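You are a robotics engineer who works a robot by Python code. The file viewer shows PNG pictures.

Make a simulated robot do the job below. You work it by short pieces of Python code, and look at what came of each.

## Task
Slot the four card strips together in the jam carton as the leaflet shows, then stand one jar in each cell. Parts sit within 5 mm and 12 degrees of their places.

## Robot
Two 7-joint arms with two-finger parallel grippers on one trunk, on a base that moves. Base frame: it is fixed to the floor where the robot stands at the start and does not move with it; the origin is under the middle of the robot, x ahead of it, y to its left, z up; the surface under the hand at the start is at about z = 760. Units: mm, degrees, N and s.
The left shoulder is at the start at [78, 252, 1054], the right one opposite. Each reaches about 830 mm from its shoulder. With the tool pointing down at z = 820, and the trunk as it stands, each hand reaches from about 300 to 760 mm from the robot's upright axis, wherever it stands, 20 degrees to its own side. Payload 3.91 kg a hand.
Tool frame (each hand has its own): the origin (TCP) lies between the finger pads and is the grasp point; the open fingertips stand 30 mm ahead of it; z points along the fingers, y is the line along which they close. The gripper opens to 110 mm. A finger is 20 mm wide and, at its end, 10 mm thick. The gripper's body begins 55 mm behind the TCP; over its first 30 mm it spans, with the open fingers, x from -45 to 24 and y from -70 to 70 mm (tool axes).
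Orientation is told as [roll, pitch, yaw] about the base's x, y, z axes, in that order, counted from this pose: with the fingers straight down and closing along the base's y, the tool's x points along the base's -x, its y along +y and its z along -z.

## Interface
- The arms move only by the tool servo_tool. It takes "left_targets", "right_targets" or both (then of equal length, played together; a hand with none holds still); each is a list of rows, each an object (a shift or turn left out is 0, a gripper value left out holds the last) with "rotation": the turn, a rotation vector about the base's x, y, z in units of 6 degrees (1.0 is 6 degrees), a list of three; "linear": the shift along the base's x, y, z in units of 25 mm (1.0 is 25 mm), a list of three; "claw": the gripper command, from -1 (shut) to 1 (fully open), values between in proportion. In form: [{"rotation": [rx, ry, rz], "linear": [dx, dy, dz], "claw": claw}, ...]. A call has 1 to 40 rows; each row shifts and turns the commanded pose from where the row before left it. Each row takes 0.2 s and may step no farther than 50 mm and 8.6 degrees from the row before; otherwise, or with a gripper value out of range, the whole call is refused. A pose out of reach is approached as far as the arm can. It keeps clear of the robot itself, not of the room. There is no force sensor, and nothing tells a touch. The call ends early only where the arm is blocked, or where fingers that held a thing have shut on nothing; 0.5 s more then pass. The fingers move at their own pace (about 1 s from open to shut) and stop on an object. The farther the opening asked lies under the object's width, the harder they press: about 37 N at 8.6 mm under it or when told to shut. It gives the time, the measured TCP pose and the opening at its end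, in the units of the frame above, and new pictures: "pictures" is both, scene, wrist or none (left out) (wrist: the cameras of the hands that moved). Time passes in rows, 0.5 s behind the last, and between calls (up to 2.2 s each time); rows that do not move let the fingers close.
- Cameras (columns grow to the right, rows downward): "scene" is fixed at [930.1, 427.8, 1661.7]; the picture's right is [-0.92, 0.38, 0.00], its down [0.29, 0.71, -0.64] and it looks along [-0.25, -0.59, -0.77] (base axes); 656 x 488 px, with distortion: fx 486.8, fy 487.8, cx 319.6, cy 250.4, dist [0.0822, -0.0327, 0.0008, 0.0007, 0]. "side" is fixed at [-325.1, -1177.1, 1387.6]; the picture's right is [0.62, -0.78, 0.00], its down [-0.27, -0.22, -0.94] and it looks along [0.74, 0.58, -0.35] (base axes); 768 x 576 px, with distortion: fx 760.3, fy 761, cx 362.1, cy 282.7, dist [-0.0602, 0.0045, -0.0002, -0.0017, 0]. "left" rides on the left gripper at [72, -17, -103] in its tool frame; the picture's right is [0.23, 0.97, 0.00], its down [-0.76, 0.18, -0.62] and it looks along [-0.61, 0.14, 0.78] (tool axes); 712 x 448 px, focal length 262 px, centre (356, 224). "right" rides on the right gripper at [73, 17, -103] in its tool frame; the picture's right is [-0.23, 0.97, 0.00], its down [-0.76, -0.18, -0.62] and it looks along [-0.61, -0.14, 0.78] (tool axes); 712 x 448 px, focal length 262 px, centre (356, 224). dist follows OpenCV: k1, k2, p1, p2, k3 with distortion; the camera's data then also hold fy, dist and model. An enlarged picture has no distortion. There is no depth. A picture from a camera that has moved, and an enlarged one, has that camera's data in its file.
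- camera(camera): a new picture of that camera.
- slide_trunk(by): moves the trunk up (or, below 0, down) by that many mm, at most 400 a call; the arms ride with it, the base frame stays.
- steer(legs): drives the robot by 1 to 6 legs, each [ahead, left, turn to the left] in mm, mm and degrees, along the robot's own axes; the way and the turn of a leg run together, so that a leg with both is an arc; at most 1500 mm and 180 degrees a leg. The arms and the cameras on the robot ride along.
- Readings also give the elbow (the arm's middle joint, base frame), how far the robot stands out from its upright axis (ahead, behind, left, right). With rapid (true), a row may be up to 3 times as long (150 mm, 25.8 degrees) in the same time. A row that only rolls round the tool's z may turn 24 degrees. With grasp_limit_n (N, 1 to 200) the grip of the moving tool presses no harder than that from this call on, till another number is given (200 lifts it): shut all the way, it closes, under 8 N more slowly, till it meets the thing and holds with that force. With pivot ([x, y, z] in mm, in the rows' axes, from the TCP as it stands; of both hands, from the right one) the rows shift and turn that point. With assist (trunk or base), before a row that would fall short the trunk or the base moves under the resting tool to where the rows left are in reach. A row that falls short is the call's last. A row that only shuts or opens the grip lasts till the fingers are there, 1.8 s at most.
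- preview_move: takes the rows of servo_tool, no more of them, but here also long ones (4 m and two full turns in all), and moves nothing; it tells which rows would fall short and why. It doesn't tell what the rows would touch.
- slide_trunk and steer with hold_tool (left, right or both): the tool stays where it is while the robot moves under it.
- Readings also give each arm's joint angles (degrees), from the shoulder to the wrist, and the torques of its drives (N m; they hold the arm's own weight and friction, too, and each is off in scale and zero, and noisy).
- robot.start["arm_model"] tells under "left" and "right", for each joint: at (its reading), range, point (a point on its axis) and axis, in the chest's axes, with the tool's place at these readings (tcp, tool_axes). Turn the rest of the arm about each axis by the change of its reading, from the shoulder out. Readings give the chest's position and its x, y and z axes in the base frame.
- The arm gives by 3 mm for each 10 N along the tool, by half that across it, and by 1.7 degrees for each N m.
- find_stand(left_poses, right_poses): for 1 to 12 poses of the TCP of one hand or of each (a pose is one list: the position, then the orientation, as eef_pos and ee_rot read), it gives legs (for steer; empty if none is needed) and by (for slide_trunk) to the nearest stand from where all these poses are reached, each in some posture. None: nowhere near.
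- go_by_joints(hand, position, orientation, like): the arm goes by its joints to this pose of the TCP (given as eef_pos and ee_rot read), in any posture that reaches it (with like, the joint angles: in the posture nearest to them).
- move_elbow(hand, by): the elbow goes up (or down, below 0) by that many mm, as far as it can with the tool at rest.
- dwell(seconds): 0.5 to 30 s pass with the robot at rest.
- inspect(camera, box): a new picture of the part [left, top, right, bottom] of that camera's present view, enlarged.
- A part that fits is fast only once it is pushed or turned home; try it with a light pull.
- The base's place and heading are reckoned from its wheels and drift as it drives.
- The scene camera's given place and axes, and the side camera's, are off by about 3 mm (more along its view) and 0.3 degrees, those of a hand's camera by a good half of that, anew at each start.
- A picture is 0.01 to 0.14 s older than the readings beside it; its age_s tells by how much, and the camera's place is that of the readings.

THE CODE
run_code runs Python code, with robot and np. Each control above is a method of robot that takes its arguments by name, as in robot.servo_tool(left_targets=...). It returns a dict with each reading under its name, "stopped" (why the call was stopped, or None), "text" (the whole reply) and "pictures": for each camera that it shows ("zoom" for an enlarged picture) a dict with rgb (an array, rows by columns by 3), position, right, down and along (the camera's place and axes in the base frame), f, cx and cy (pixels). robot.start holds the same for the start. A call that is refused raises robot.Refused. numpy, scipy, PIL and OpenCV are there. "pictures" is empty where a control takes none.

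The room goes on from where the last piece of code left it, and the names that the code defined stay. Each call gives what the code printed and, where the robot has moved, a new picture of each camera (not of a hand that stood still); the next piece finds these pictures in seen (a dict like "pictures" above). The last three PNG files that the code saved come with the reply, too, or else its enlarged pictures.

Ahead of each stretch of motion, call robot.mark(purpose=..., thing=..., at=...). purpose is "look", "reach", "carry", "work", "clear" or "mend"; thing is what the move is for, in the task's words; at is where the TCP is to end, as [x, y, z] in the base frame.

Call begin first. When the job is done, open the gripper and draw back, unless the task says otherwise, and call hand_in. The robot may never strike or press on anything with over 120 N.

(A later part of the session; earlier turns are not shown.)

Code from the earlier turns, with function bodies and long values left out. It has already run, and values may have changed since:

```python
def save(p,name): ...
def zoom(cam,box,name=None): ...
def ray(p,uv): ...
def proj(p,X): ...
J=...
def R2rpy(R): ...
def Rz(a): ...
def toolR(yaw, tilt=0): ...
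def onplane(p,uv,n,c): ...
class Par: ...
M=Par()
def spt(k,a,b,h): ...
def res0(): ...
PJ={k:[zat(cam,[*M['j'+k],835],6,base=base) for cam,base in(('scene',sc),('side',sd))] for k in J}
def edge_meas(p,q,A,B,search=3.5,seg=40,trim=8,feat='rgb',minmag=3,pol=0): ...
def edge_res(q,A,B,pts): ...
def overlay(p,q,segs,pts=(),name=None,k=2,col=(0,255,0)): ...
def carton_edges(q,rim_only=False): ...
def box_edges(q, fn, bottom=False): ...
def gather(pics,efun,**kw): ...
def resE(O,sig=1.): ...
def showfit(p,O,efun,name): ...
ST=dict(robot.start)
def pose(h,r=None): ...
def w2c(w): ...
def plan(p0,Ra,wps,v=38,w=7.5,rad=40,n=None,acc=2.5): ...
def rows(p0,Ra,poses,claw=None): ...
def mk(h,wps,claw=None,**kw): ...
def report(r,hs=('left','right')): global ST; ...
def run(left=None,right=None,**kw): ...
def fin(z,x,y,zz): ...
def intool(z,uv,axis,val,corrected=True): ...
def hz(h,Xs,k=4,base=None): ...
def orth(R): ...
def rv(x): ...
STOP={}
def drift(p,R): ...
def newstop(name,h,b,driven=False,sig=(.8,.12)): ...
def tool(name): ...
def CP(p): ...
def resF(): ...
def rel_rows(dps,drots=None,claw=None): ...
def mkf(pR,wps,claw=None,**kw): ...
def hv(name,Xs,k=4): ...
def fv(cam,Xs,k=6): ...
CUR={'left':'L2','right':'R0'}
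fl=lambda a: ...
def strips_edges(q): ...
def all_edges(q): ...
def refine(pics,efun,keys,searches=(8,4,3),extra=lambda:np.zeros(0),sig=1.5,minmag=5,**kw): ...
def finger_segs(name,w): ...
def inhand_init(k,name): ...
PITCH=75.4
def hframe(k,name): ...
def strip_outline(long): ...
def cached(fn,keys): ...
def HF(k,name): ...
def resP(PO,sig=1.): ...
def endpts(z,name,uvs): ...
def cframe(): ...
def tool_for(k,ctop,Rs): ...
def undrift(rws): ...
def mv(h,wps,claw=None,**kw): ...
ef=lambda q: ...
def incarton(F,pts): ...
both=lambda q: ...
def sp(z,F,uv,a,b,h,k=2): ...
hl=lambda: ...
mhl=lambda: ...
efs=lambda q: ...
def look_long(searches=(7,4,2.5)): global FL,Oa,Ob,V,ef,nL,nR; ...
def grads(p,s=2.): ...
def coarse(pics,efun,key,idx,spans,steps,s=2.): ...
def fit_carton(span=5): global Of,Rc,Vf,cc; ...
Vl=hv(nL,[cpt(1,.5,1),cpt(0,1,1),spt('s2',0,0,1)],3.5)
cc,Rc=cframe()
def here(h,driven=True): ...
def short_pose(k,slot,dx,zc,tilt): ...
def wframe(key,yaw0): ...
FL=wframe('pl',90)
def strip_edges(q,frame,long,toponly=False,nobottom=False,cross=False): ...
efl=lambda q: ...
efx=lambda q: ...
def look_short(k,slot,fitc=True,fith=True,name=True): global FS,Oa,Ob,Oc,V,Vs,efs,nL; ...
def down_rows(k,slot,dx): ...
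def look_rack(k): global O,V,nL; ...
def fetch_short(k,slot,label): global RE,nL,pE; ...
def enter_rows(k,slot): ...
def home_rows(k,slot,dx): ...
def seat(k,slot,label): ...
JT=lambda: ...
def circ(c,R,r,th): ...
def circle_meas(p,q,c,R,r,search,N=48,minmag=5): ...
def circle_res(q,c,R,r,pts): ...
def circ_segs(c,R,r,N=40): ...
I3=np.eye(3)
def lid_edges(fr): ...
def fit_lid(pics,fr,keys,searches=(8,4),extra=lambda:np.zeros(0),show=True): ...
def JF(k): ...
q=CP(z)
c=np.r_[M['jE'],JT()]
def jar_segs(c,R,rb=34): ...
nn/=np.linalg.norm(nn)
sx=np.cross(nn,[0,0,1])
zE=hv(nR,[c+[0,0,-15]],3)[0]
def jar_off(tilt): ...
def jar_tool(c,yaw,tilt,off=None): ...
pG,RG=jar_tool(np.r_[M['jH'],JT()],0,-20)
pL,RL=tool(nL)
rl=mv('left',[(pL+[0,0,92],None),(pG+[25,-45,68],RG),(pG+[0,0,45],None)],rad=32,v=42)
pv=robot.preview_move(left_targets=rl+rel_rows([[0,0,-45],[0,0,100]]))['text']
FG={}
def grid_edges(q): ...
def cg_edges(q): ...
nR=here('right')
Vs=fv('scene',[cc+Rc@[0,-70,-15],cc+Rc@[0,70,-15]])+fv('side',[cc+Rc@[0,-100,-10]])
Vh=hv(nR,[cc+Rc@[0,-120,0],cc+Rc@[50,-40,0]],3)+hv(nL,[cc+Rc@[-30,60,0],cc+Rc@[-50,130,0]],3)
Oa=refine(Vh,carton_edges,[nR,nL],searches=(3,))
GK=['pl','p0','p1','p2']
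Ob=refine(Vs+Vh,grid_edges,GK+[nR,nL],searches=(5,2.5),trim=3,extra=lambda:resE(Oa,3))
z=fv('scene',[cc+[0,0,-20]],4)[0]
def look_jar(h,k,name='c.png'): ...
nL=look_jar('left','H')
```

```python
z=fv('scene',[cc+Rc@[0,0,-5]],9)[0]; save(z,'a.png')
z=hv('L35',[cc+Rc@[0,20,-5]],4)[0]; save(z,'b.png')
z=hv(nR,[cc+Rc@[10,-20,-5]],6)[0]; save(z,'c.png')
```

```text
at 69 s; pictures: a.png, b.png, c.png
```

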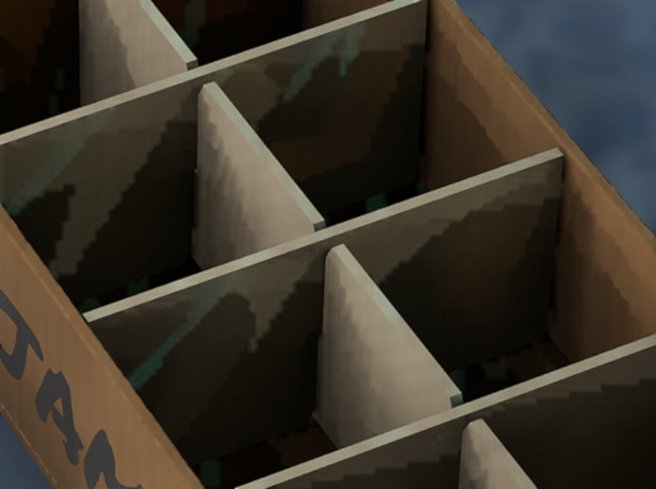

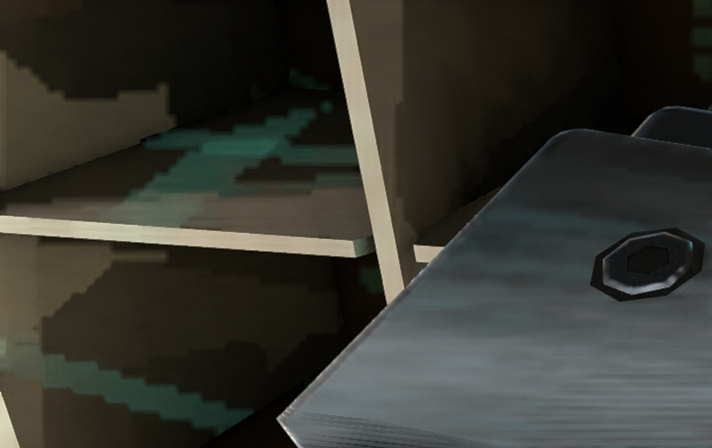

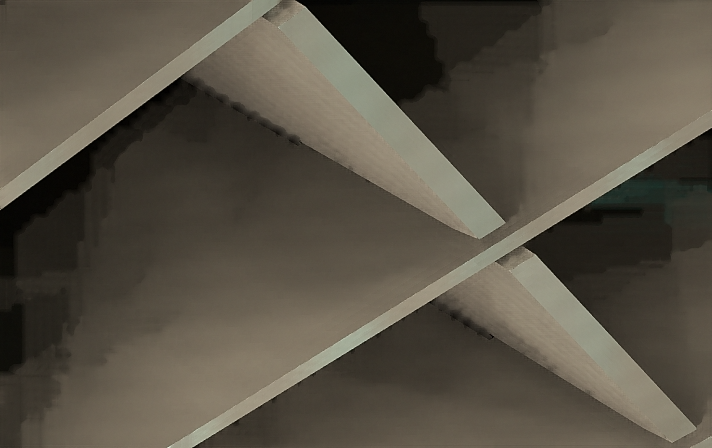

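```python
for k in GK: M.add(k,M[k],[.6,.6,.6,.3,.3,.4])
PLACED=[]; HELD={}
def cell_xy(row,col):
    """row +1 far, -1 near; col 0 (left) .. 3 (right); carton frame"""
    x0=row*38.; ys=[150+1.8]+[M['p%d'%i][1]+np.radians(M['p%d'%i][5])*x0 for i in range(3)]+[-150-1.8]
    y=(ys[col]+ys[col+1])/2; xl=M['pl'][0]-np.radians(M['pl'][5])*y
    return np.array([(xl+row*(74.5+1.8))/2,y])
def cell_top(row,col,zb): return cc+Rc@np.r_[cell_xy(row,col),zb+M['jh'][0]]
def held_frame(n):
    def f():
        p,R=tool(n); v=M['hj']; return p+R@v[:3],R@rv([v[3],v[4],0])@HELD['Rj']
    return f
def held_tool(c,yaw):
    v=M['hj']; R=Rz(yaw)@(rv([v[3],v[4],0])@HELD['Rj']).T; return c-R@v[:3],R
def grab_and_carry(h,k,yaw,tilt,row,col,pyaw,zb,label,via=None):
    pG,RG=jar_tool(np.r_[M['j'+k],JT()],yaw,tilt)
    o,Rj=jar_off(tilt); HELD.update(h=h,k=k,Rj=Rj,row=row,col=col,yaw=pyaw,tilt=tilt,label=label); M.add('hj',np.r_[o,0,0],[1.5,.3,1.5,.15,.6])
    pT,RT=held_tool(cell_top(row,col,12),pyaw); pE,RE=held_tool(cell_top(row,col,-71.5),pyaw)
    lift=zb-M['table'][0]
    r1=mv(h,[(pG+[0,0,25],RG),(pG,None)],v=20,acc=2)
    wps=[(pG+[0,0,lift],None)]+([(np.r_[via,pG[2]+lift],toolR((yaw+pyaw)/2,tilt))] if via is not None else [])+[(np.r_[pT[:2],pG[2]+lift],RT),(pT,None)]
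    r2=undrift(mkf((pG,RG),wps,v=34,rad=22))
    pv=robot.preview_move(**{h+'_targets':r1+r2+rel_rows([[0,0,-42],[0,0,-42]])})['text']; print(len(r2),pv)
    assert 'every row' in pv
    r=run(**{h:r1+[{},{'claw':-1}]})
    assert 54<r[h+'_gripper_width']<61 and r['stopped'] is None
    robot.mark(purpose='carry',thing=label,at=fl(pE))
    r=run(**{h:r2}); assert 54<r[h+'_gripper_width']<61
def occluded(q,X,n,skip=None):
    o=q['position']; d=o-X; L=np.linalg.norm(d); P=X+np.arange(3,min(L-5,260),3.)[:,None]*d/L
    cyl=[np.r_[M['j'+k],JT()+4] for k in PLACED if k!=skip]
    if HELD and skip!='held': cyl.append(held_frame(n)()[0])
    for c in cyl:
        rr_=np.hypot(P[:,0]-c[0],P[:,1]-c[1]); dz=c[2]-P[:,2]
        if np.any((dz>-1)&(dz<101)&(rr_<np.where(dz<24,31,34.5))): return True
    p,R=tool(n); T=(P-p)@R; w=ST[STOP[n]['h']+'_gripper_width']/2
    if np.any((np.abs(T[:,0])<13)&(np.abs(T[:,1])>w-1)&(np.abs(T[:,1])<w+17)&(T[:,2]<32)&(T[:,2]>-56)): return True
    return bool(np.any((T[:,0]>-47)&(T[:,0]<25)&(np.abs(T[:,1])<70)&(T[:,2]<-53)&(T[:,2]>-200)))
def on_edge(q,uv,A,B):
    o,d=ray(q,uv); e=B-A; t=np.linalg.lstsq(np.c_[e,-d],o-A,rcond=None)[0][0]; return A+t*e
def vis_filter(O,n):
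    out=[]
    for p,e,pts in O:
        q=CP(p); A,B=e(); keep=[u for u in pts if not occluded(q,on_edge(q,u,A,B),n)]
        if keep: out.append((p,e,np.array(keep)))
    return out
def tiles(n):
    out=[]
    for l in(0,220,440):
        for t in(0,130):
            z=zoom(STOP[n]['h'],[l,t,l+272,t+171]); z.update(cam=STOP[n]['h'],stop=n); out.append(z)
    return out
def PJF(k): return lambda:(np.r_[M['j'+k],JT()+4],I3)
def lids_gather(pics,fr,n,skip,search):
    O=[]
    for p in pics:
        q=CP(p); c,R=fr()
        if (c-q['position'])@q['along']<45: continue
        pts=circle_meas(p,q,c,R,M['rl'][0],search)
        pts=[u for u in pts if not occluded(q,onplane(q,u,R[:,2],R[:,2]@c),n,skip)]
        if pts: O.append((p,fr,np.array(pts)))
    return O
def resL(O,sig=.4): return np.concatenate([circle_res(CP(p),*fr(),M['rl'][0],pts) for p,fr,pts in O]+[np.zeros(0)])/sig
def look_held(pic=True):
    global V,Vl,Vs,Oa,Ol
    h=HELD['h']; fit_carton(3); n=here(h); HFm=held_frame(n); c,R=HFm()
    V=tiles(n); Vl=hv(n,[c],2.4); Vs=fv('scene',[c+[0,0,-65]],5)
    coarse(Vl,lid_edges(HFm),'hj',(0,1,2),(5,1,4),(.25,.25,.5)); fit_lid(Vl,HFm,['hj'],searches=(5,3))
    ee=lambda q:cg_edges(q)+sum([lid_edges(PJF(k))(q) for k in PLACED],[])
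    coarse(V,ee,n,(0,1,2),(5,5,3),(.25,.25,1))
    for s in(3.5,2.5):
        Oa=vis_filter(gather(V,lambda q:carton_edges(q,True),search=s,minmag=5),n); Og=vis_filter(gather(V+Vs,grid_edges,search=s+1,minmag=5,trim=3),n)
        Ol=sum([lids_gather(V,PJF(k),n,k,s+1) for k in PLACED],[]); Oh=lids_gather(Vl+Vs,HFm,n,'held',s+1)
        M.fit([n,'hj']+GK,lambda:np.r_[resE(Oa,2.5),resE(Og,1.5),resL(Ol,1.),resL(Oh,.5)])
    print('n',len(resE(Oa)),len(resE(Og)),len(resL(Ol)),len(resL(Oh)),'med',[round(float(np.median(np.abs(x))),2) for x in(resE(Oa),resE(Og),resL(Ol,1),resL(Oh,1)) if len(x)]); M.show([n,'hj'])
    c,R=HFm(); cx=np.r_[cell_xy(HELD['row'],HELD['col']),0]
    top=Rc.T@(c-cc)-cx; bot=Rc.T@(c-M['jh'][0]*R[:,2]-cc)-cx; print('cell',cx,'jar top',top,'bottom',bot)
    if pic:
        overlay(Vs[0],CP(Vs[0]),circ_segs(c,R,M['rl'][0])+circ_segs(c-97*R[:,2],R,33),np.concatenate([o[2] for o in Oh+Og if o[0] is Vs[0]]+[np.zeros((0,2))]),name='a.png')
    return bot
grab_and_carry('left','H',0,-20,1,0,0,866,'jar by the rack')
look_held()
```

```text
12 every row is in reach
t 70.9 stopped None base [154.9, -353.8, 3.6] chest [216.1, -347.4, 1060.8]
left [428.3, -129.8, 869.2] [0.2, 19.8, 0.3] w 57.5 q [122.1, 53.9, -89.5, 139.5, -70.8, 93.0, -96.9] elbow [424.1, 167.0, 1044.6] 
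   tq [11.98, -0.28, 6.56, -0.91, 0.23, 0.07, -0.24]
t 73.8 stopped None base [154.9, -353.8, 3.6] chest [216.3, -347.3, 1060.5]
left [575.7, -269.0, 956.6] [0.2, 19.8, 0.3] w 57.5 q [131.5, 21.1, -85.9, 98.1, -61.7, 100.9, -102.5] elbow [529.5, 16.9, 1102.6] 
   tq [18.24, 0.91, 9.75, -2.14, 0.53, 0.05, -0.18]
coarse carton [0. 0. 0.] contrast 1.31
n 180 rms 0.8 med 0.56
carton [ 540.62 -384.85    4.54] +- [0.08 0.08 0.05]
coarse hj [ 0.  -0.2 -1.5] contrast 2.34
lid n 48 med 0.11 hj [ 2.12  0.11 12.25  0.02 -0.01] +- [0.16 0.09 0.27 0.15 0.55]
coarse L38 [-0.2  1.   0. ] contrast 1.8
n 71 145 0 44 med [0.72, 0.19, 0.05]
L38 [-0.45  0.67  0.58  0.11 -0.04  0.02] +- [0.33 0.27 0.28 0.07 0.1  0.06]
hj [ 2.33  0.03 11.95 -0.   -0.02] +- [0.18 0.12 0.3  0.15 0.57]
cell [ 37.6 113.5   0. ] jar top [ -0.1  -0.5 110.5] bottom [ 0.4 -0.1 10.7]
at 74 s; pictures: scene, left, side, a.png
```

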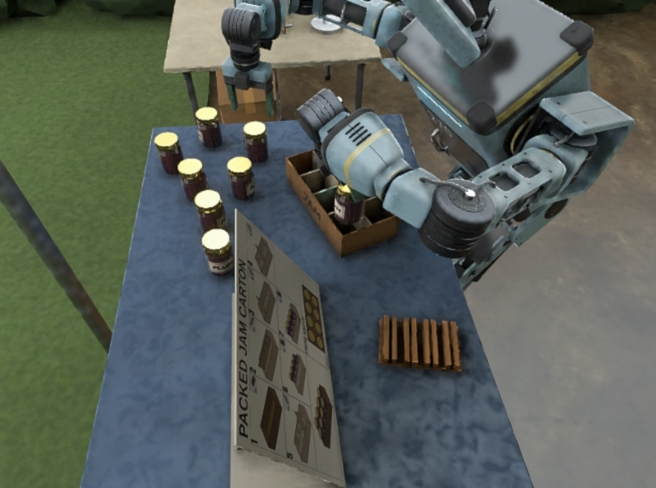

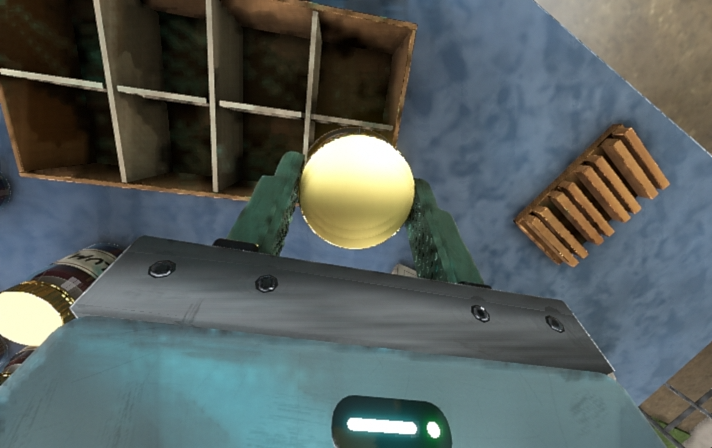

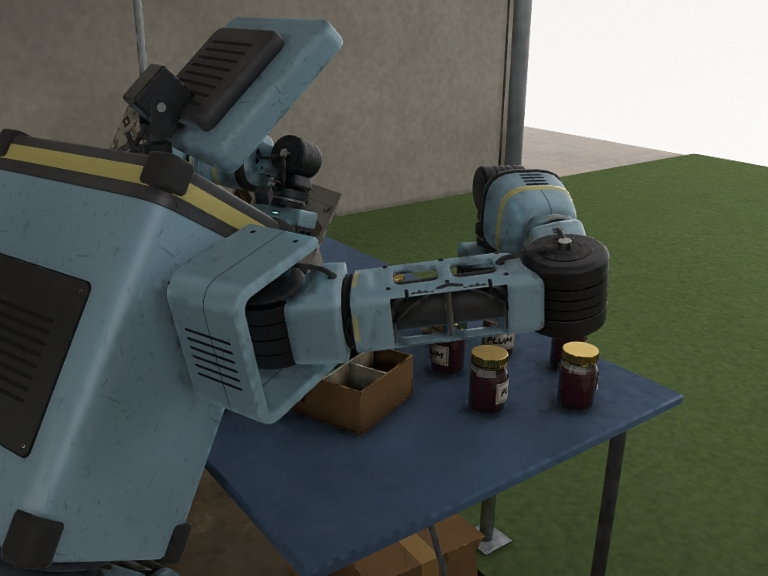

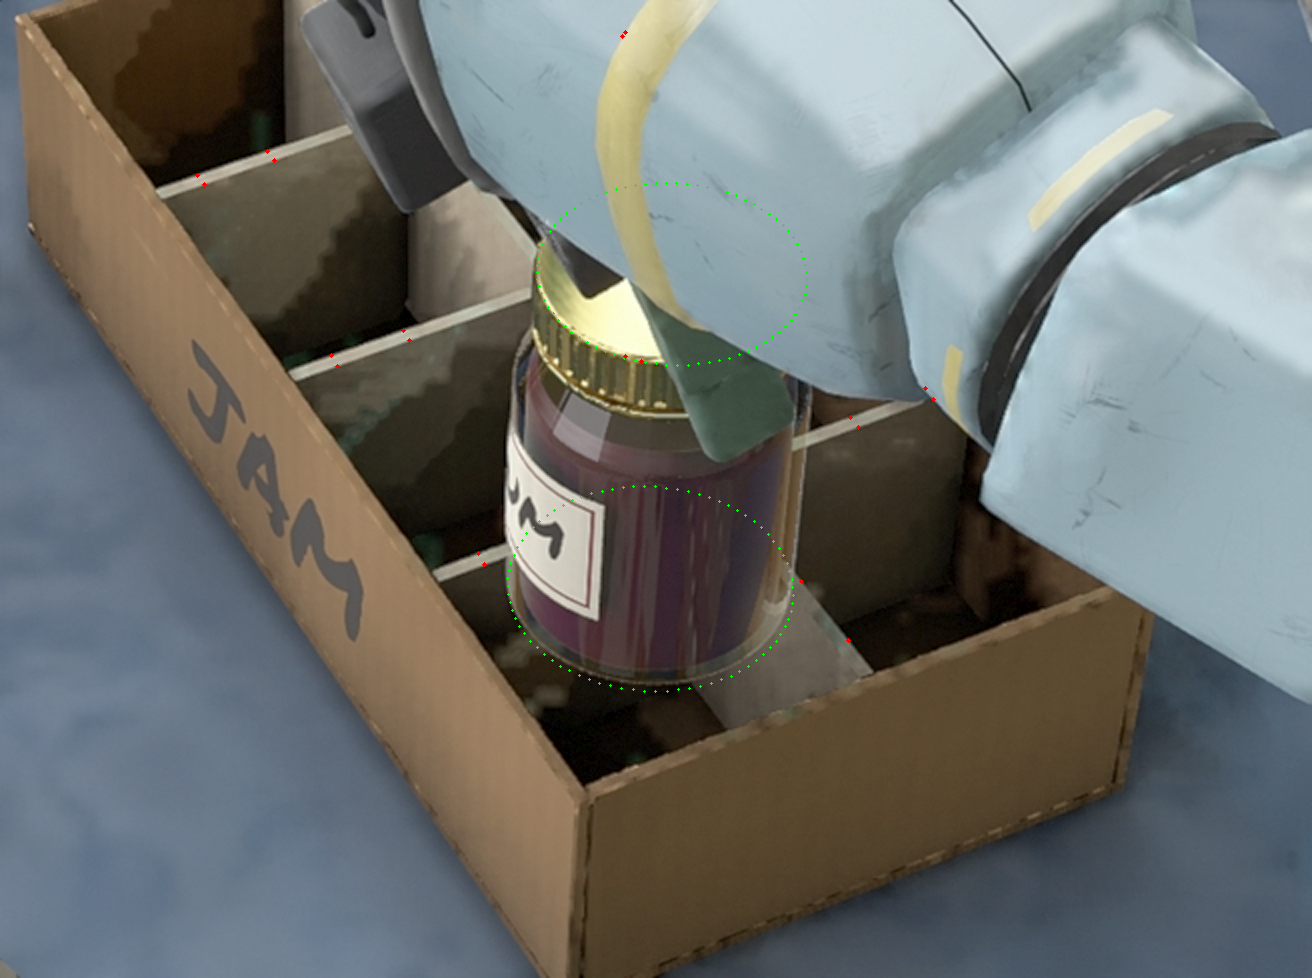

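```python
def set_down():
    h=HELD['h']; n=CUR[h]; p,R=tool(n); row,col=HELD['row'],HELD['col']; t0=ST[h+'_joint torques'][0]
    c,Rj=held_frame(n)(); bot=c-M['jh'][0]*Rj[:,2]; tgt=cell_top(row,col,0)-[0,0,M['jh'][0]]
    lean=np.degrees(np.arccos(Rj[2,2]))
    if lean>.6: pT,RT=held_tool(cell_top(row,col,0),HELD['yaw'])
    else: pT,RT=p+(tgt-bot)*[.85,.85,1],R
    z0=bot[2]-tgt[2]
    r=run(**{h:undrift(rows(p,R,[(pT+[0,0,z0-3],RT),(pT+[0,0,1],RT),(pT+[0,0,-9],RT)]))})
    zc=tool(here(h))[0][2]-pT[2]; print('depth',zc,'dtorque',r[h+'_joint torques'][0]-t0)
    assert zc<-5.5 and r[h+'_joint torques'][0]>t0-1.3 and r['stopped'] is None
    t1=r[h+'_joint torques'][0]
    r=run(**{h:rel_rows([[0,0,-10],[0,0,-17],[0,0,-17],[0,0,-11],[0,0,-5.5],[0,0,-2.5]])})
    n=here(h); zc=tool(n)[0][2]-pT[2]; print('depth',zc,'dtorque',r[h+'_joint torques'][0]-t1)
    assert zc<-68 and r['stopped'] is None
    robot.mark(purpose='clear',thing=HELD['label'],at=fl(tool(n)[0]+[0,0,60]))
    r=run(**{h:[{'claw':w2c(80)}]}); assert r[h+'_gripper_width']>75
    k=HELD['k']; M.add('j'+k,cell_top(row,col,0)[:2]); PLACED.append(k); CELL[k]=(row,col); HELD.clear()
CELL={}
def check_placed():
    fit_carton(3)
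    for k in PLACED:
        z=fv('scene',[np.r_[M['j'+k],850]]); coarse(z,lid_edges(PJF(k)),'j'+k,(0,1),(4,4),(.5,.5)); fit_lid(z,PJF(k),['j'+k],searches=(3,2.5))
        print('  ',k,'off cell middle',(Rc.T@(np.r_[M['j'+k],0]-cc))[:2]-cell_xy(*CELL[k]))
set_down()
p,R=tool(CUR['left'])
rl=mv('left',[(p+[0,0,65],None),([490,30,955],toolR(15))],v=42,rad=30)
pv=robot.preview_move(left_targets=rl)['text']; print(pv); assert 'every row' in pv
robot.mark(purpose='clear',thing='jar by the rack',at=[490,30,955]); r=run(left=rl)
check_placed()
def refresh(k):
    old=M['j'+k].copy(); z=fv('scene',[np.r_[M['j'+k],840]]); O=fit_lid(z,JF(k),['j'+k],searches=(4,3)); print('   moved',M['j'+k]-old); return len(O[0][1]) if O else 0
refresh('E'); nR=look_jar('right','E')
```

```text
t 74.9 stopped None base [154.9, -353.8, 3.6] chest [215.7, -346.8, 1065.9]
left [577.1, -267.6, 937.2] [0.2, 19.8, 0.3] w 57.5 q [129.0, 21.5, -87.5, 98.9, -64.1, 99.0, -103.2] elbow [531.1, 18.4, 1089.1] 
   tq [18.82, 0.33, 9.73, -2.02, 0.57, 0.21, -0.2]
depth -9.963321623378874 dtorque 0.5800000000000018
t 76.3 stopped None base [154.9, -353.8, 3.6] chest [215.5, -346.8, 1065.9]
left [576.9, -269.2, 872.7] [0.2, 19.8, 0.3] w 57.5 q [122.9, 21.7, -90.8, 99.8, -70.8, 94.6, -104.4] elbow [529.9, 21.1, 1054.2] 
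   tq [18.71, -0.11, 9.65, -0.93, 0.45, 0.11, -0.22]
depth -74.42208539261458 dtorque -0.10999999999999943
t 76.9 stopped None base [154.9, -353.8, 3.6] chest [215.3, -346.8, 1065.9]
left [576.5, -267.9, 873.8] [-0.1, 20.0, 0.2] w 79.5 q [122.8, 21.9, -90.6, 99.8, -70.7, 94.5, -104.7] elbow [531.0, 21.1, 1055.6] 
   tq [17.58, -0.61, 8.37, -0.8, 0.16, 0.12, -0.19]
every row is in reach
t 79.5 stopped None base [154.9, -353.8, 3.6] chest [215.9, -347.7, 1064.5]
left [485.4, 33.9, 955.5] [-0.3, 0.2, 15.2] w 79.5 q [132.8, 83.2, -81.0, 133.0, -75.6, 102.7, -116.7] elbow [263.2, 239.1, 1070.2] 
   tq [7.84, -2.27, 6.86, -2.29, -0.18, -0.09, -0.23]
coarse carton [0. 0. 0.] contrast 1.33
n 232 rms 0.79 med 0.58
carton [ 540.77 -384.82    4.49] +- [0.07 0.08 0.04]
coarse jH [1.5 0.5] contrast 2.29
lid n 48 med 0.14 jH [ 570.76 -268.02] +- [0.09 0.09]
   H off cell middle [1.5 0.6]
lid n 48 med 0.15 jE [ 674.57 -651.15] +- [0.09 0.09]
   moved [-0.  0.]
coarse R41 [-0.5 -2.   1. ] contrast 4.06
lid n 48 med 0.04 R41 [-0.48 -2.08  1.26 -0.02 -0.01 -0.  ] +- [0.21 0.2  0.36 0.12 0.12 0.12]
tool [ 673.2 -651.9  941.1] [ 0.3 -0.3 50.2]
at 79 s; pictures: scene, left, side, c.png
```

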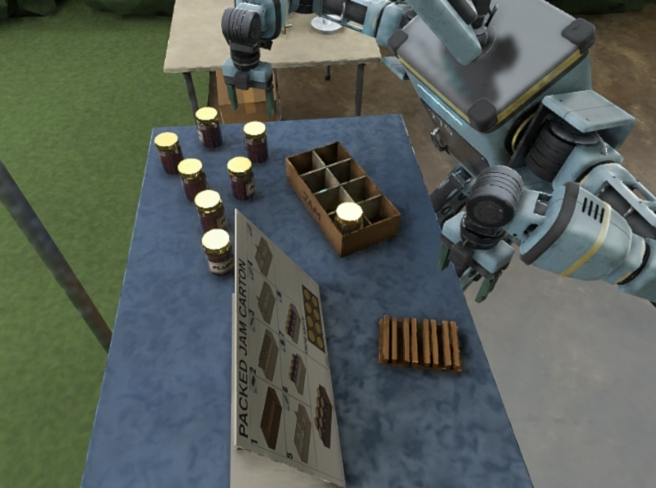

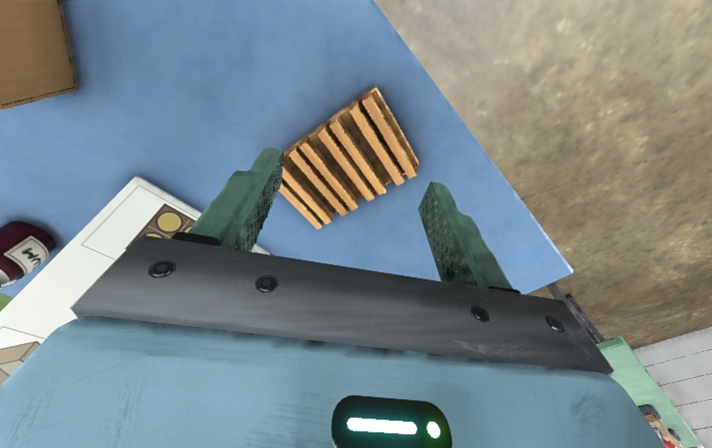

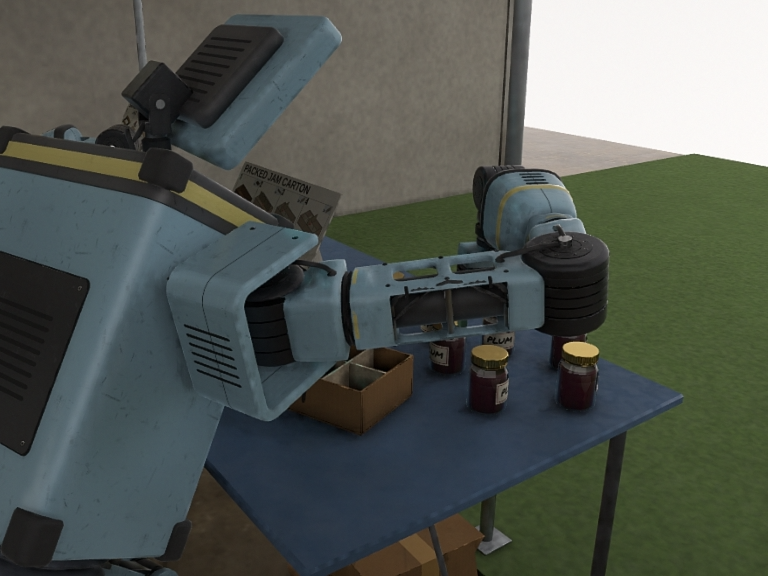

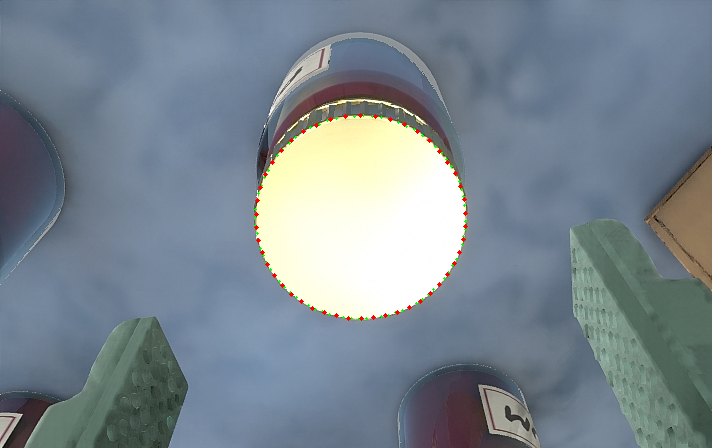

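```python
def set_down():
    h=HELD['h']; n=CUR[h]; p,R=tool(n); row,col=HELD['row'],HELD['col']; t0=ST[h+'_joint torques'][0]
    c,Rj=held_frame(n)(); bot=c-M['jh'][0]*Rj[:,2]; tgt=cell_top(row,col,0)-[0,0,M['jh'][0]]
    lean=np.degrees(np.arccos(Rj[2,2]))
    if lean>.7: pT,RT=held_tool(cell_top(row,col,0),HELD['yaw'])
    else: pT,RT=p+(tgt-bot)*[.85,.85,1],R
    z0=bot[2]-tgt[2]
    r=run(**{h:undrift(rows(p,R,[(pT+[0,0,z0-3],RT),(pT+[0,0,1],RT),(pT+[0,0,-9],RT)]))})
    zc=tool(here(h))[0][2]-pT[2]; print('depth',zc,'dtorque',r[h+'_joint torques'][0]-t0)
    assert zc<-5.5 and r[h+'_joint torques'][0]>t0-1.5 and r['stopped'] is None
    t1=r[h+'_joint torques'][0]
    r=run(**{h:rel_rows([[0,0,-10],[0,0,-17],[0,0,-17],[0,0,-12],[0,0,-5.7],[0,0,-2.6]])})
    n=here(h); zc=tool(n)[0][2]-pT[2]; print('depth',zc,'dtorque',r[h+'_joint torques'][0]-t1)
    assert zc<-68 and r['stopped'] is None
    robot.mark(purpose='clear',thing=HELD['label'],at=fl(tool(n)[0]+[0,0,60]))
    r=run(**{h:[{'claw':w2c(80)}]}); assert r[h+'_gripper_width']>75
    k=HELD['k']; M.add('j'+k,cell_top(row,col,0)[:2]); PLACED.append(k); CELL[k]=(row,col); HELD.clear()
robot.mark(purpose='reach',thing='second jar',at=fl(jar_tool(np.r_[M['jE'],JT()],50,0)[0]))
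grab_and_carry('right','E',50,0,1,3,49.5,864,'second jar')
look_held()
```

```text
11 every row is in reach
t 81.9 stopped None base [154.9, -353.8, 3.6] chest [215.9, -347.7, 1064.5]
right [678.1, -649.4, 867.0] [-0.4, 0.3, 50.1] w 57.3 q [127.0, 60.5, -94.6, 106.1, 91.4, -88.9, -1.1] elbow [453.4, -862.0, 1063.9] 
   tq [12.68, -0.78, 5.3, -0.51, -0.11, -0.06, -0.02]
t 84.5 stopped None base [154.9, -353.9, 3.6] chest [216.6, -348.2, 1059.8]
right [589.6, -495.0, 955.5] [-0.4, 0.4, 49.6] w 57.3 q [138.4, 43.8, -89.9, 120.7, 104.9, -94.0, 31.3] elbow [512.1, -791.3, 1119.2] 
   tq [13.72, -0.63, 5.64, -2.86, 0.05, -0.08, -0.07]
coarse carton [0. 0. 0.] contrast 1.32
n 209 rms 0.82 med 0.53
carton [ 540.71 -384.72    4.51] +- [0.07 0.08 0.04]
coarse hj [ 1.8 -0.2 -1.5] contrast 2.65
lid n 48 med 0.09 hj [ 0.83 -0.27 10.24 -0.05 -0.69] +- [0.2  0.1  0.33 0.14 0.39]
coarse R42 [-0.2  0.   0. ] contrast 1.45
n 66 178 8 78 med [1.04, 0.07, 0.91, 0.09]
R42 [ 0.   -0.17  0.86 -0.07 -0.    0.04] +- [0.2  0.26 0.37 0.09 0.08 0.06]
hj [ 1.19 -0.19  9.57 -0.12 -0.1 ] +- [0.16 0.11 0.22 0.13 0.2 ]
cell [  38.1 -113.8    0. ] jar top [ -0.4  -0.5 111.8] bottom [-0.2 -1.2 12. ]
at 85 s; pictures: scene, right, side, a.png
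```

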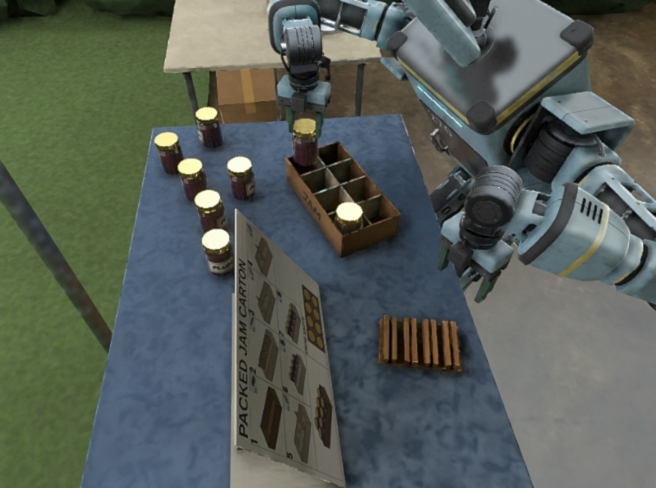

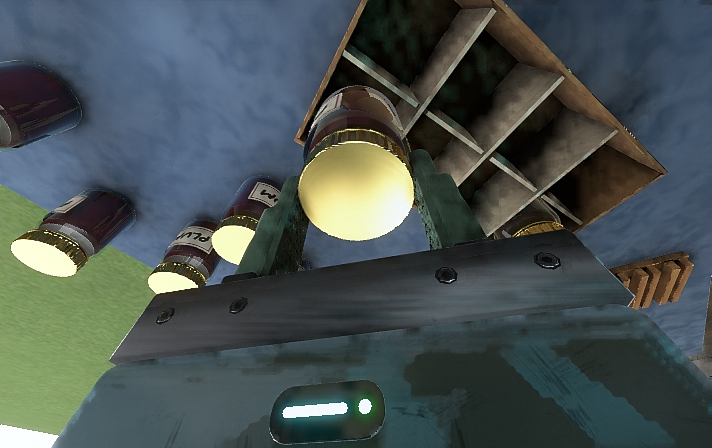

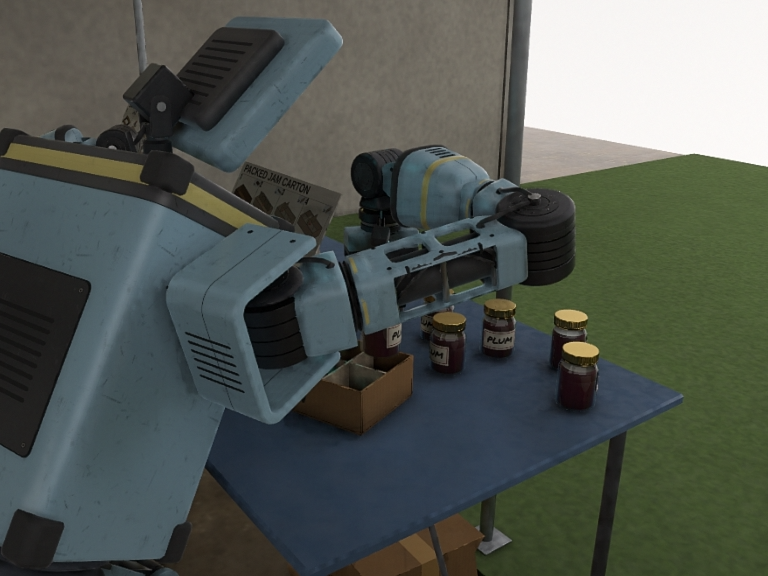

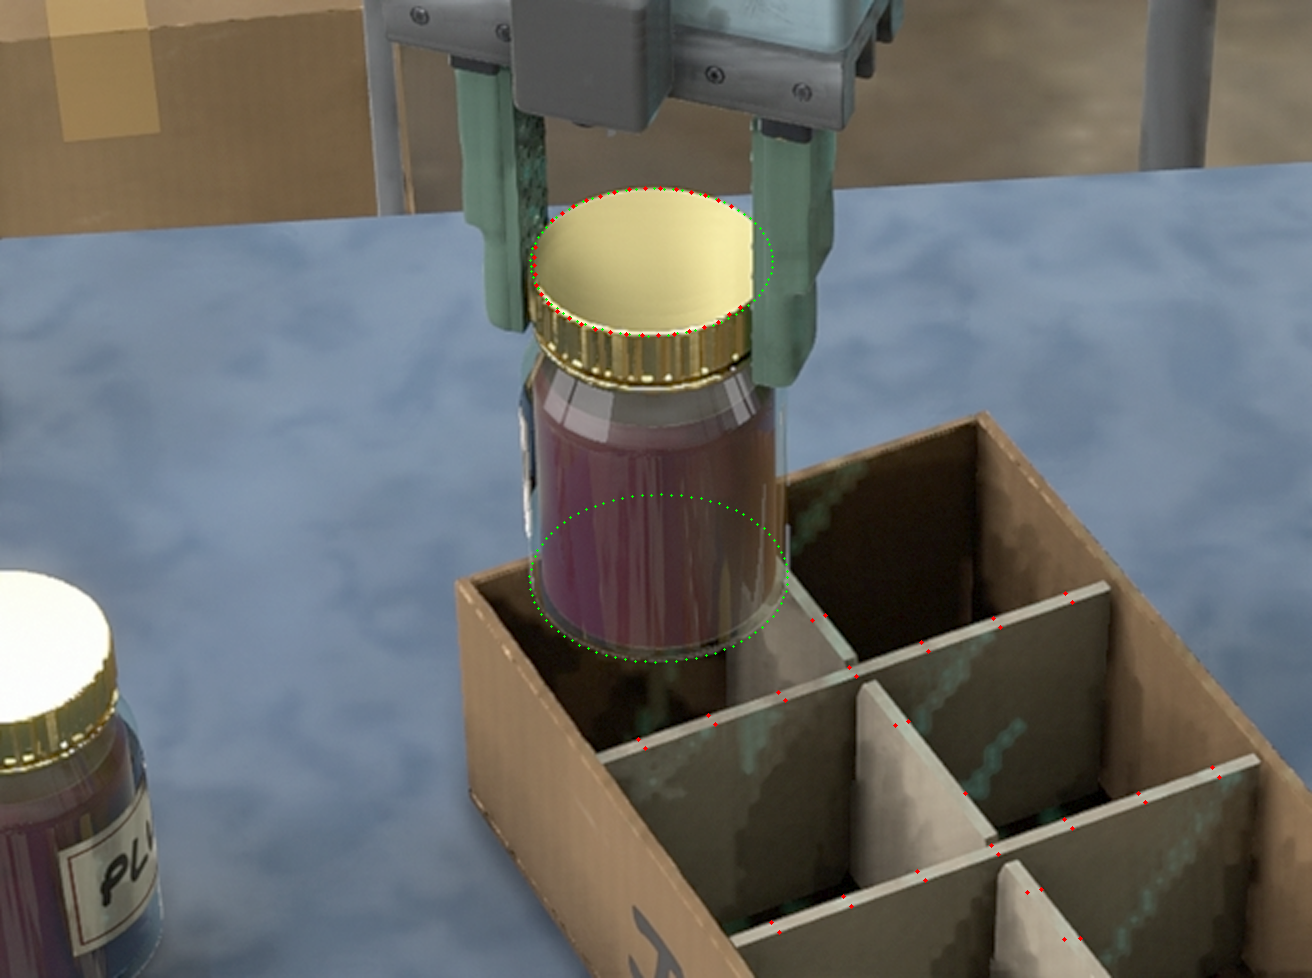

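```python
def goto_jar(k,yaw,tilt,label,back=0):
    global nR
    p,R=tool(CUR['right']); pG,RG=jar_tool(np.r_[M['j'+k],JT()],yaw,tilt)
    d=(pG-p)*[1,1,0]; d/=np.linalg.norm(d)
    rr=mv('right',[(p+[0,0,60],None),(pG+[0,0,62]-30*d,RG),(pG+[0,0,45],None)],v=42,rad=26); rr[3]['claw']=w2c(88)
    pv=robot.preview_move(right_targets=rr+rel_rows([[0,0,-45],[0,0,125]]))['text']; print(len(rr),pv); assert 'every row' in pv
    robot.mark(purpose='reach',thing=label,at=fl(pG)); r=run(right=rr)
    check_placed(); nR=look_jar('right',k)
for k in 'ABCDFG': refresh(k)
set_down()
goto_jar('D',20,14,'third jar')
```

```text
lid n 48 med 0.11 jA [ 872.15 -306.09] +- [0.09 0.08]
   moved [-0.1  0. ]
lid n 48 med 0.12 jB [ 857.96 -434.89] +- [0.09 0.08]
   moved [-0.  -0.1]
lid n 48 med 0.15 jC [ 754.73 -524.18] +- [0.09 0.09]
   moved [ 0.1 -0. ]
lid n 48 med 0.14 jD [ 869.24 -564.05] +- [0.09 0.09]
   moved [-0.  0.]
lid n 48 med 0.17 jF [ 901.68 -691.67] +- [0.09 0.09]
   moved [-0.2  0.2]
lid n 48 med 0.15 jG [ 777.14 -763.54] +- [0.09 0.09]
   moved [ 0.  -0.1]
t 85.5 stopped None base [154.9, -353.8, 3.6] chest [216.7, -348.2, 1059.8]
right [591.2, -494.7, 936.6] [-0.4, 0.3, 49.6] w 57.3 q [136.1, 43.8, -91.1, 121.5, 102.1, -92.4, 31.6] elbow [513.6, -793.0, 1107.5] 
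   tq [13.72, -0.4, 5.66, -2.21, -0.02, -0.02, -0.06]
depth -10.99633864597331 dtorque 0.0
t 86.8 stopped None base [154.9, -353.8, 3.6] chest [215.4, -347.8, 1062.6]
right [591.3, -494.3, 871.1] [-0.4, 0.3, 49.6] w 57.3 q [129.7, 44.1, -95.9, 123.1, 93.3, -86.9, 32.5] elbow [518.6, -791.4, 1080.3] 
   tq [12.54, -1.12, 5.09, -1.15, -0.19, 0.01, -0.07]
depth -71.80817275764548 dtorque -1.1800000000000015
t 87.6 stopped None base [154.9, -353.8, 3.6] chest [215.3, -347.7, 1062.6]
right [590.2, -494.2, 871.5] [-0.4, 0.3, 49.6] w 80.7 q [129.6, 44.1, -96.0, 123.1, 93.2, -86.8, 32.5] elbow [519.5, -791.6, 1079.7] 
   tq [12.46, -0.28, 4.92, -0.44, -0.03, -0.05, -0.01]
11 every row is in reach
t 90.2 stopped None base [154.9, -353.8, 3.6] chest [215.9, -345.9, 1061.4]
right [866.1, -562.8, 915.1] [0.3, -13.9, 20.5] w 88.3 q [128.7, 31.7, -92.0, 62.7, 90.8, -79.6, 14.0] elbow [554.9, -726.9, 1077.7] 
   tq [18.24, 0.0, 4.46, -0.37, -0.13, 0.27, 0.01]
coarse carton [0. 0. 0.] contrast 1.31
n 219 rms 0.83 med 0.56
carton [ 540.82 -384.67    4.45] +- [0.07 0.08 0.04]
coarse jH [0. 0.] contrast 2.19
lid n 48 med 0.18 jH [ 570.8  -268.07] +- [0.09 0.09]
   H off cell middle [1.1 0.2]
coarse jE [1. 0.] contrast 1.98
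lid n 48 med 0.11 jE [ 588.59 -495.26] +- [0.09 0.09]
   E off cell middle [ 1.  -0.1]
coarse R45 [0. 0. 0.] contrast 4.58
lid n 48 med 0.09 R45 [-0.78 -0.21  0.97  0.01  0.05 -0.  ] +- [0.22 0.15 0.29 0.12 0.12 0.12]
tool [ 863.9 -565.5  916.3] [  0.2 -13.9  20.1]
at 90 s; pictures: scene, right, side, c.png
```

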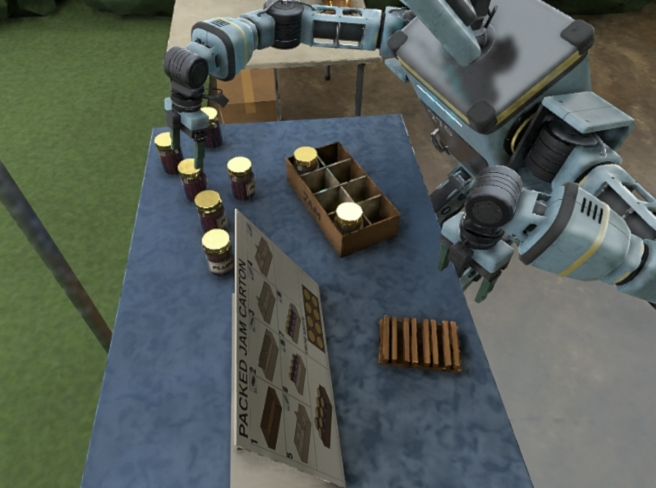

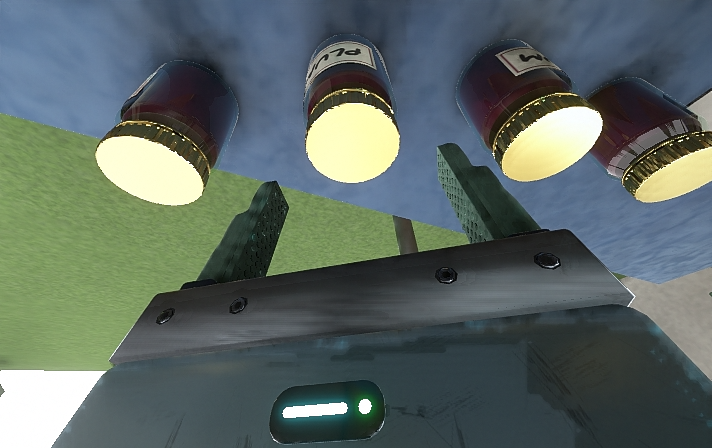

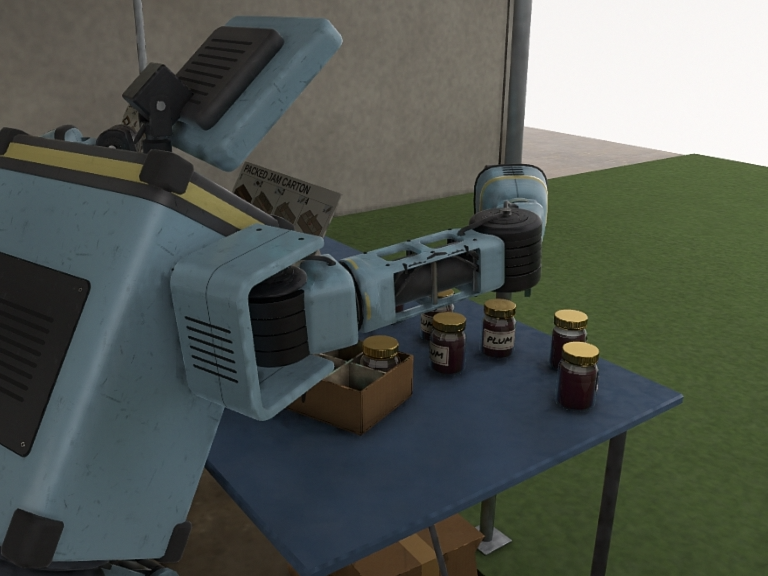

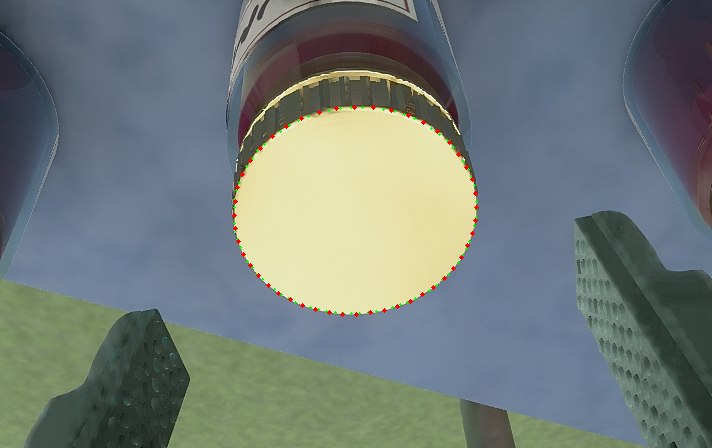

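```python
grab_and_carry('right','D',20,14,1,2,49.5,890,'third jar')
look_held()
```

```text
17 every row is in reach
t 92.3 stopped None base [154.9, -353.8, 3.6] chest [214.9, -348.1, 1062.6]
right [868.0, -563.2, 868.9] [-0.3, -14.3, 20.6] w 57.3 q [125.2, 32.1, -94.6, 63.7, 89.4, -74.2, 15.0] elbow [551.8, -730.5, 1063.8] 
   tq [18.11, -0.42, 4.68, -0.7, -0.1, 0.18, -0.01]
t 96.1 stopped None base [154.9, -353.8, 3.6] chest [215.1, -348.2, 1062.2]
right [582.0, -423.6, 954.5] [-0.3, -14.2, 49.9] w 57.3 q [136.8, 38.6, -88.1, 126.1, 95.4, -81.7, 42.1] elbow [529.5, -767.6, 1120.8] 
   tq [13.71, -0.01, 5.76, -2.7, -0.23, 0.24, -0.03]
coarse carton [0. 0. 0.] contrast 1.32
n 205 rms 0.83 med 0.49
carton [ 540.78 -384.75    4.46] +- [0.07 0.08 0.04]
coarse hj [ 0.2 -0.2 -1. ] contrast 2.8
lid n 48 med 0.14 hj [-2.32 -0.4  12.03 -0.16 -0.24] +- [0.23 0.1  0.37 0.14 0.27]
coarse R46 [-1.  0.  2.] contrast 1.68
n 47 151 91 78 med [0.68, 0.07, 0.2, 0.09]
R46 [-0.97  0.33  1.87 -0.1   0.02  0.15] +- [0.18 0.2  0.19 0.07 0.08 0.06]
hj [-1.79 -0.29 11.15 -0.12  0.21] +- [0.13 0.11 0.17 0.13 0.16]
cell [ 38.  -38.4   0. ] jar top [  1.5   0.3 110.4] bottom [ 1.6 -0.2 10.6]
at 96 s; pictures: scene, right, side, a.png
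```

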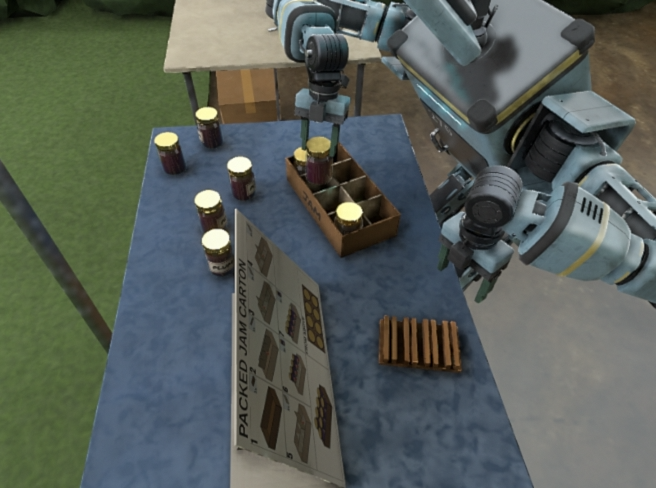

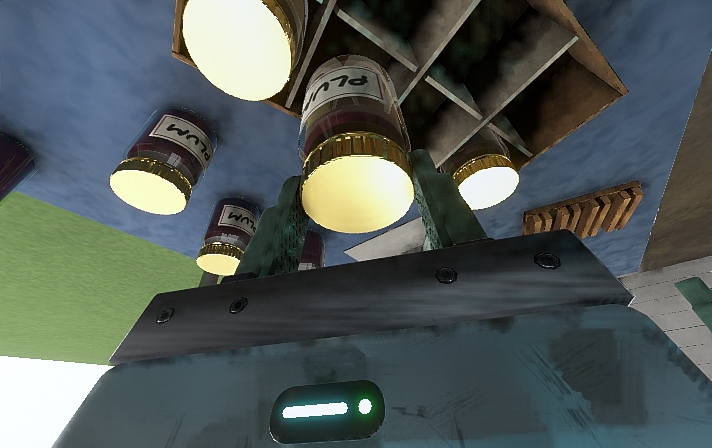

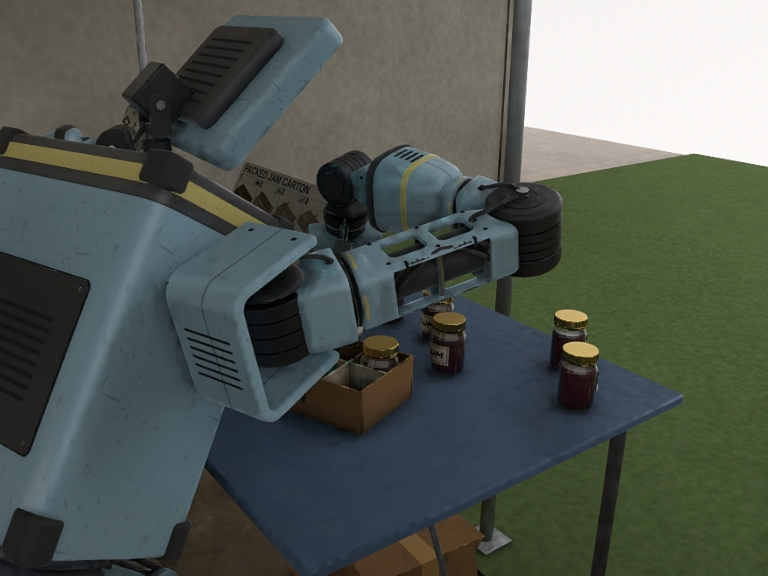

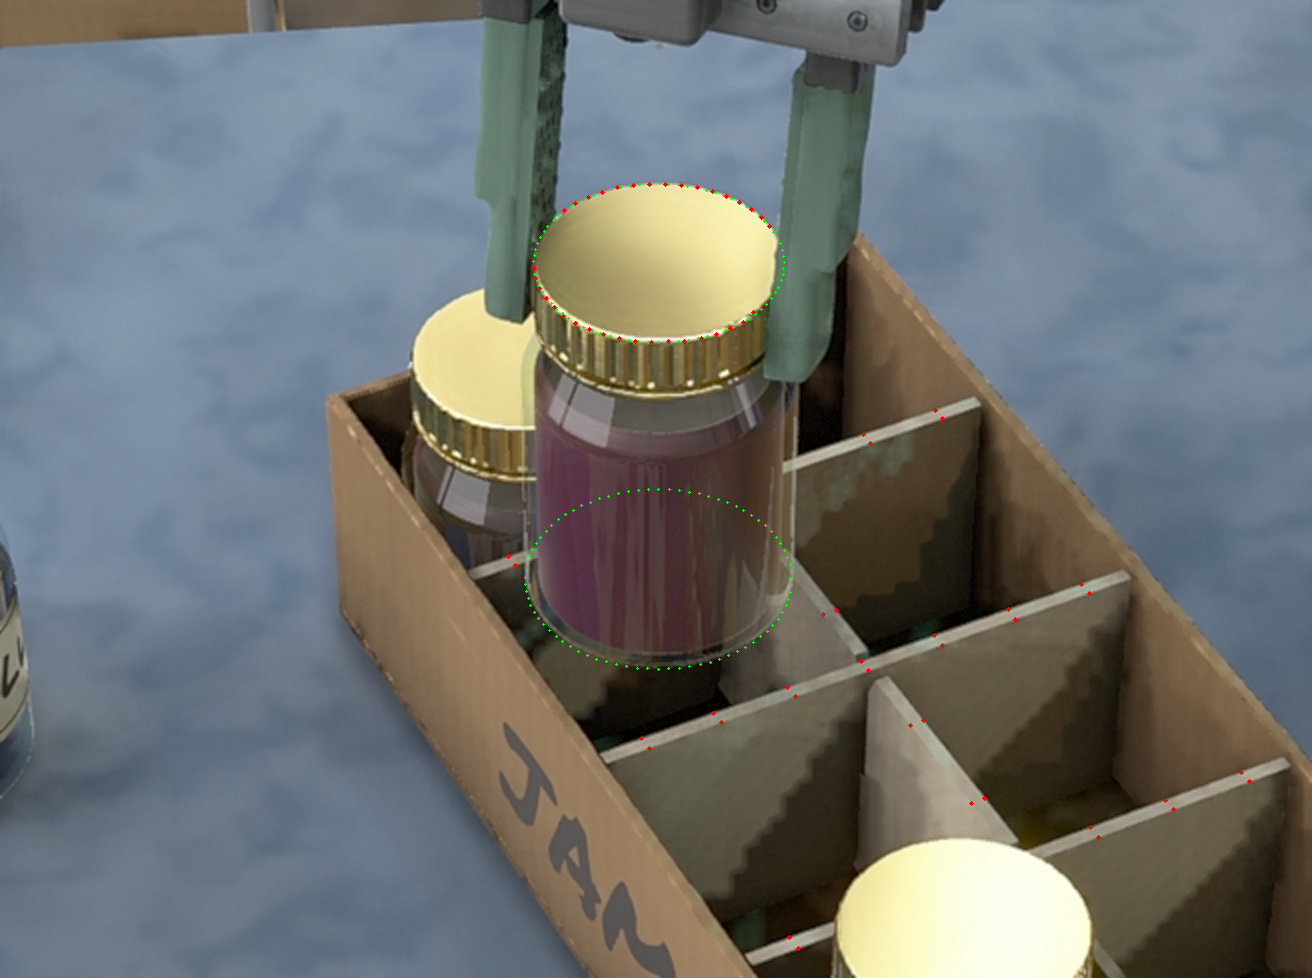

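```python
nE=zE['stop']; coarse([zE],lid_edges(lambda:(np.array([674.57,-651.15,JT()]),I3)),nE,(0,1,2),(8,8,4),(.5,.5,1)); fit_lid([zE],lambda:(np.array([674.57,-651.15,JT()]),I3),[nE],searches=(5,3))
def foot(p,c,R,hb=95,search=7):
    q=CP(p); cb=c-hb*R[:,2]; pts=circle_meas(p,q,cb,R,33,search,N=72,minmag=2)
    v=(q['position']-cb); v-=R[:,2]*(v@R[:,2]); v/=np.linalg.norm(v); w=np.cross(R[:,2],v)
    X=np.array([onplane(q,u,R[:,2],R[:,2]@cb)-cb for u in pts]); a=np.degrees(np.arctan2(X@w,X@v)); e=np.linalg.norm(X,axis=1)-33
    return [round(float(np.median(e[(a>lo)&(a<hi)])),2) if np.any((a>lo)&(a<hi)) else None for lo,hi in[(-85,-50),(-50,-20),(-20,20),(20,50),(50,85)]]
print('standing, hand',foot(zE,np.array([674.57,-651.15,JT()]),I3))
for k in 'CG': print('standing, scene',foot(fv('scene',[np.r_[M['j'+k],800]])[0],np.r_[M['j'+k],JT()],I3,search=4))
n=CUR['right']; c,R=held_frame(n)(); z=hv(n,[c-[0,0,70]],3)[0]
print('held, hand',foot(z,c,R),'scene',foot(Vs[0],c,R,search=4))
overlay(z,CP(z),circ_segs(c,R,M['rl'][0])+circ_segs(c-95*R[:,2],R,33),name='a.png')
overlay(zE,CP(zE),circ_segs(np.array([674.57,-651.15,JT()-95]),I3,33),name='b.png');
```

```text
coarse R34 [-0.5 -2.   1. ] contrast 4.32
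lid n 48 med 0.04 R34 [-0.43 -2.05  1.35 -0.03  0.   -0.  ] +- [0.21 0.2  0.36 0.12 0.12 0.12]
standing, hand [-0.04, -0.22, -0.34, -0.32, 0.31]
standing, scene [-0.45, -0.1, 0.11, -0.32, -0.86]
standing, scene [-0.54, 0.22, 0.79, 0.21, -0.67]
held, hand [0.39, 0.34, 0.25, -0.08, -0.21] scene [-0.04, 0.73, 1.47, 0.91, 0.05]
at 96 s; pictures: a.png, b.png
```

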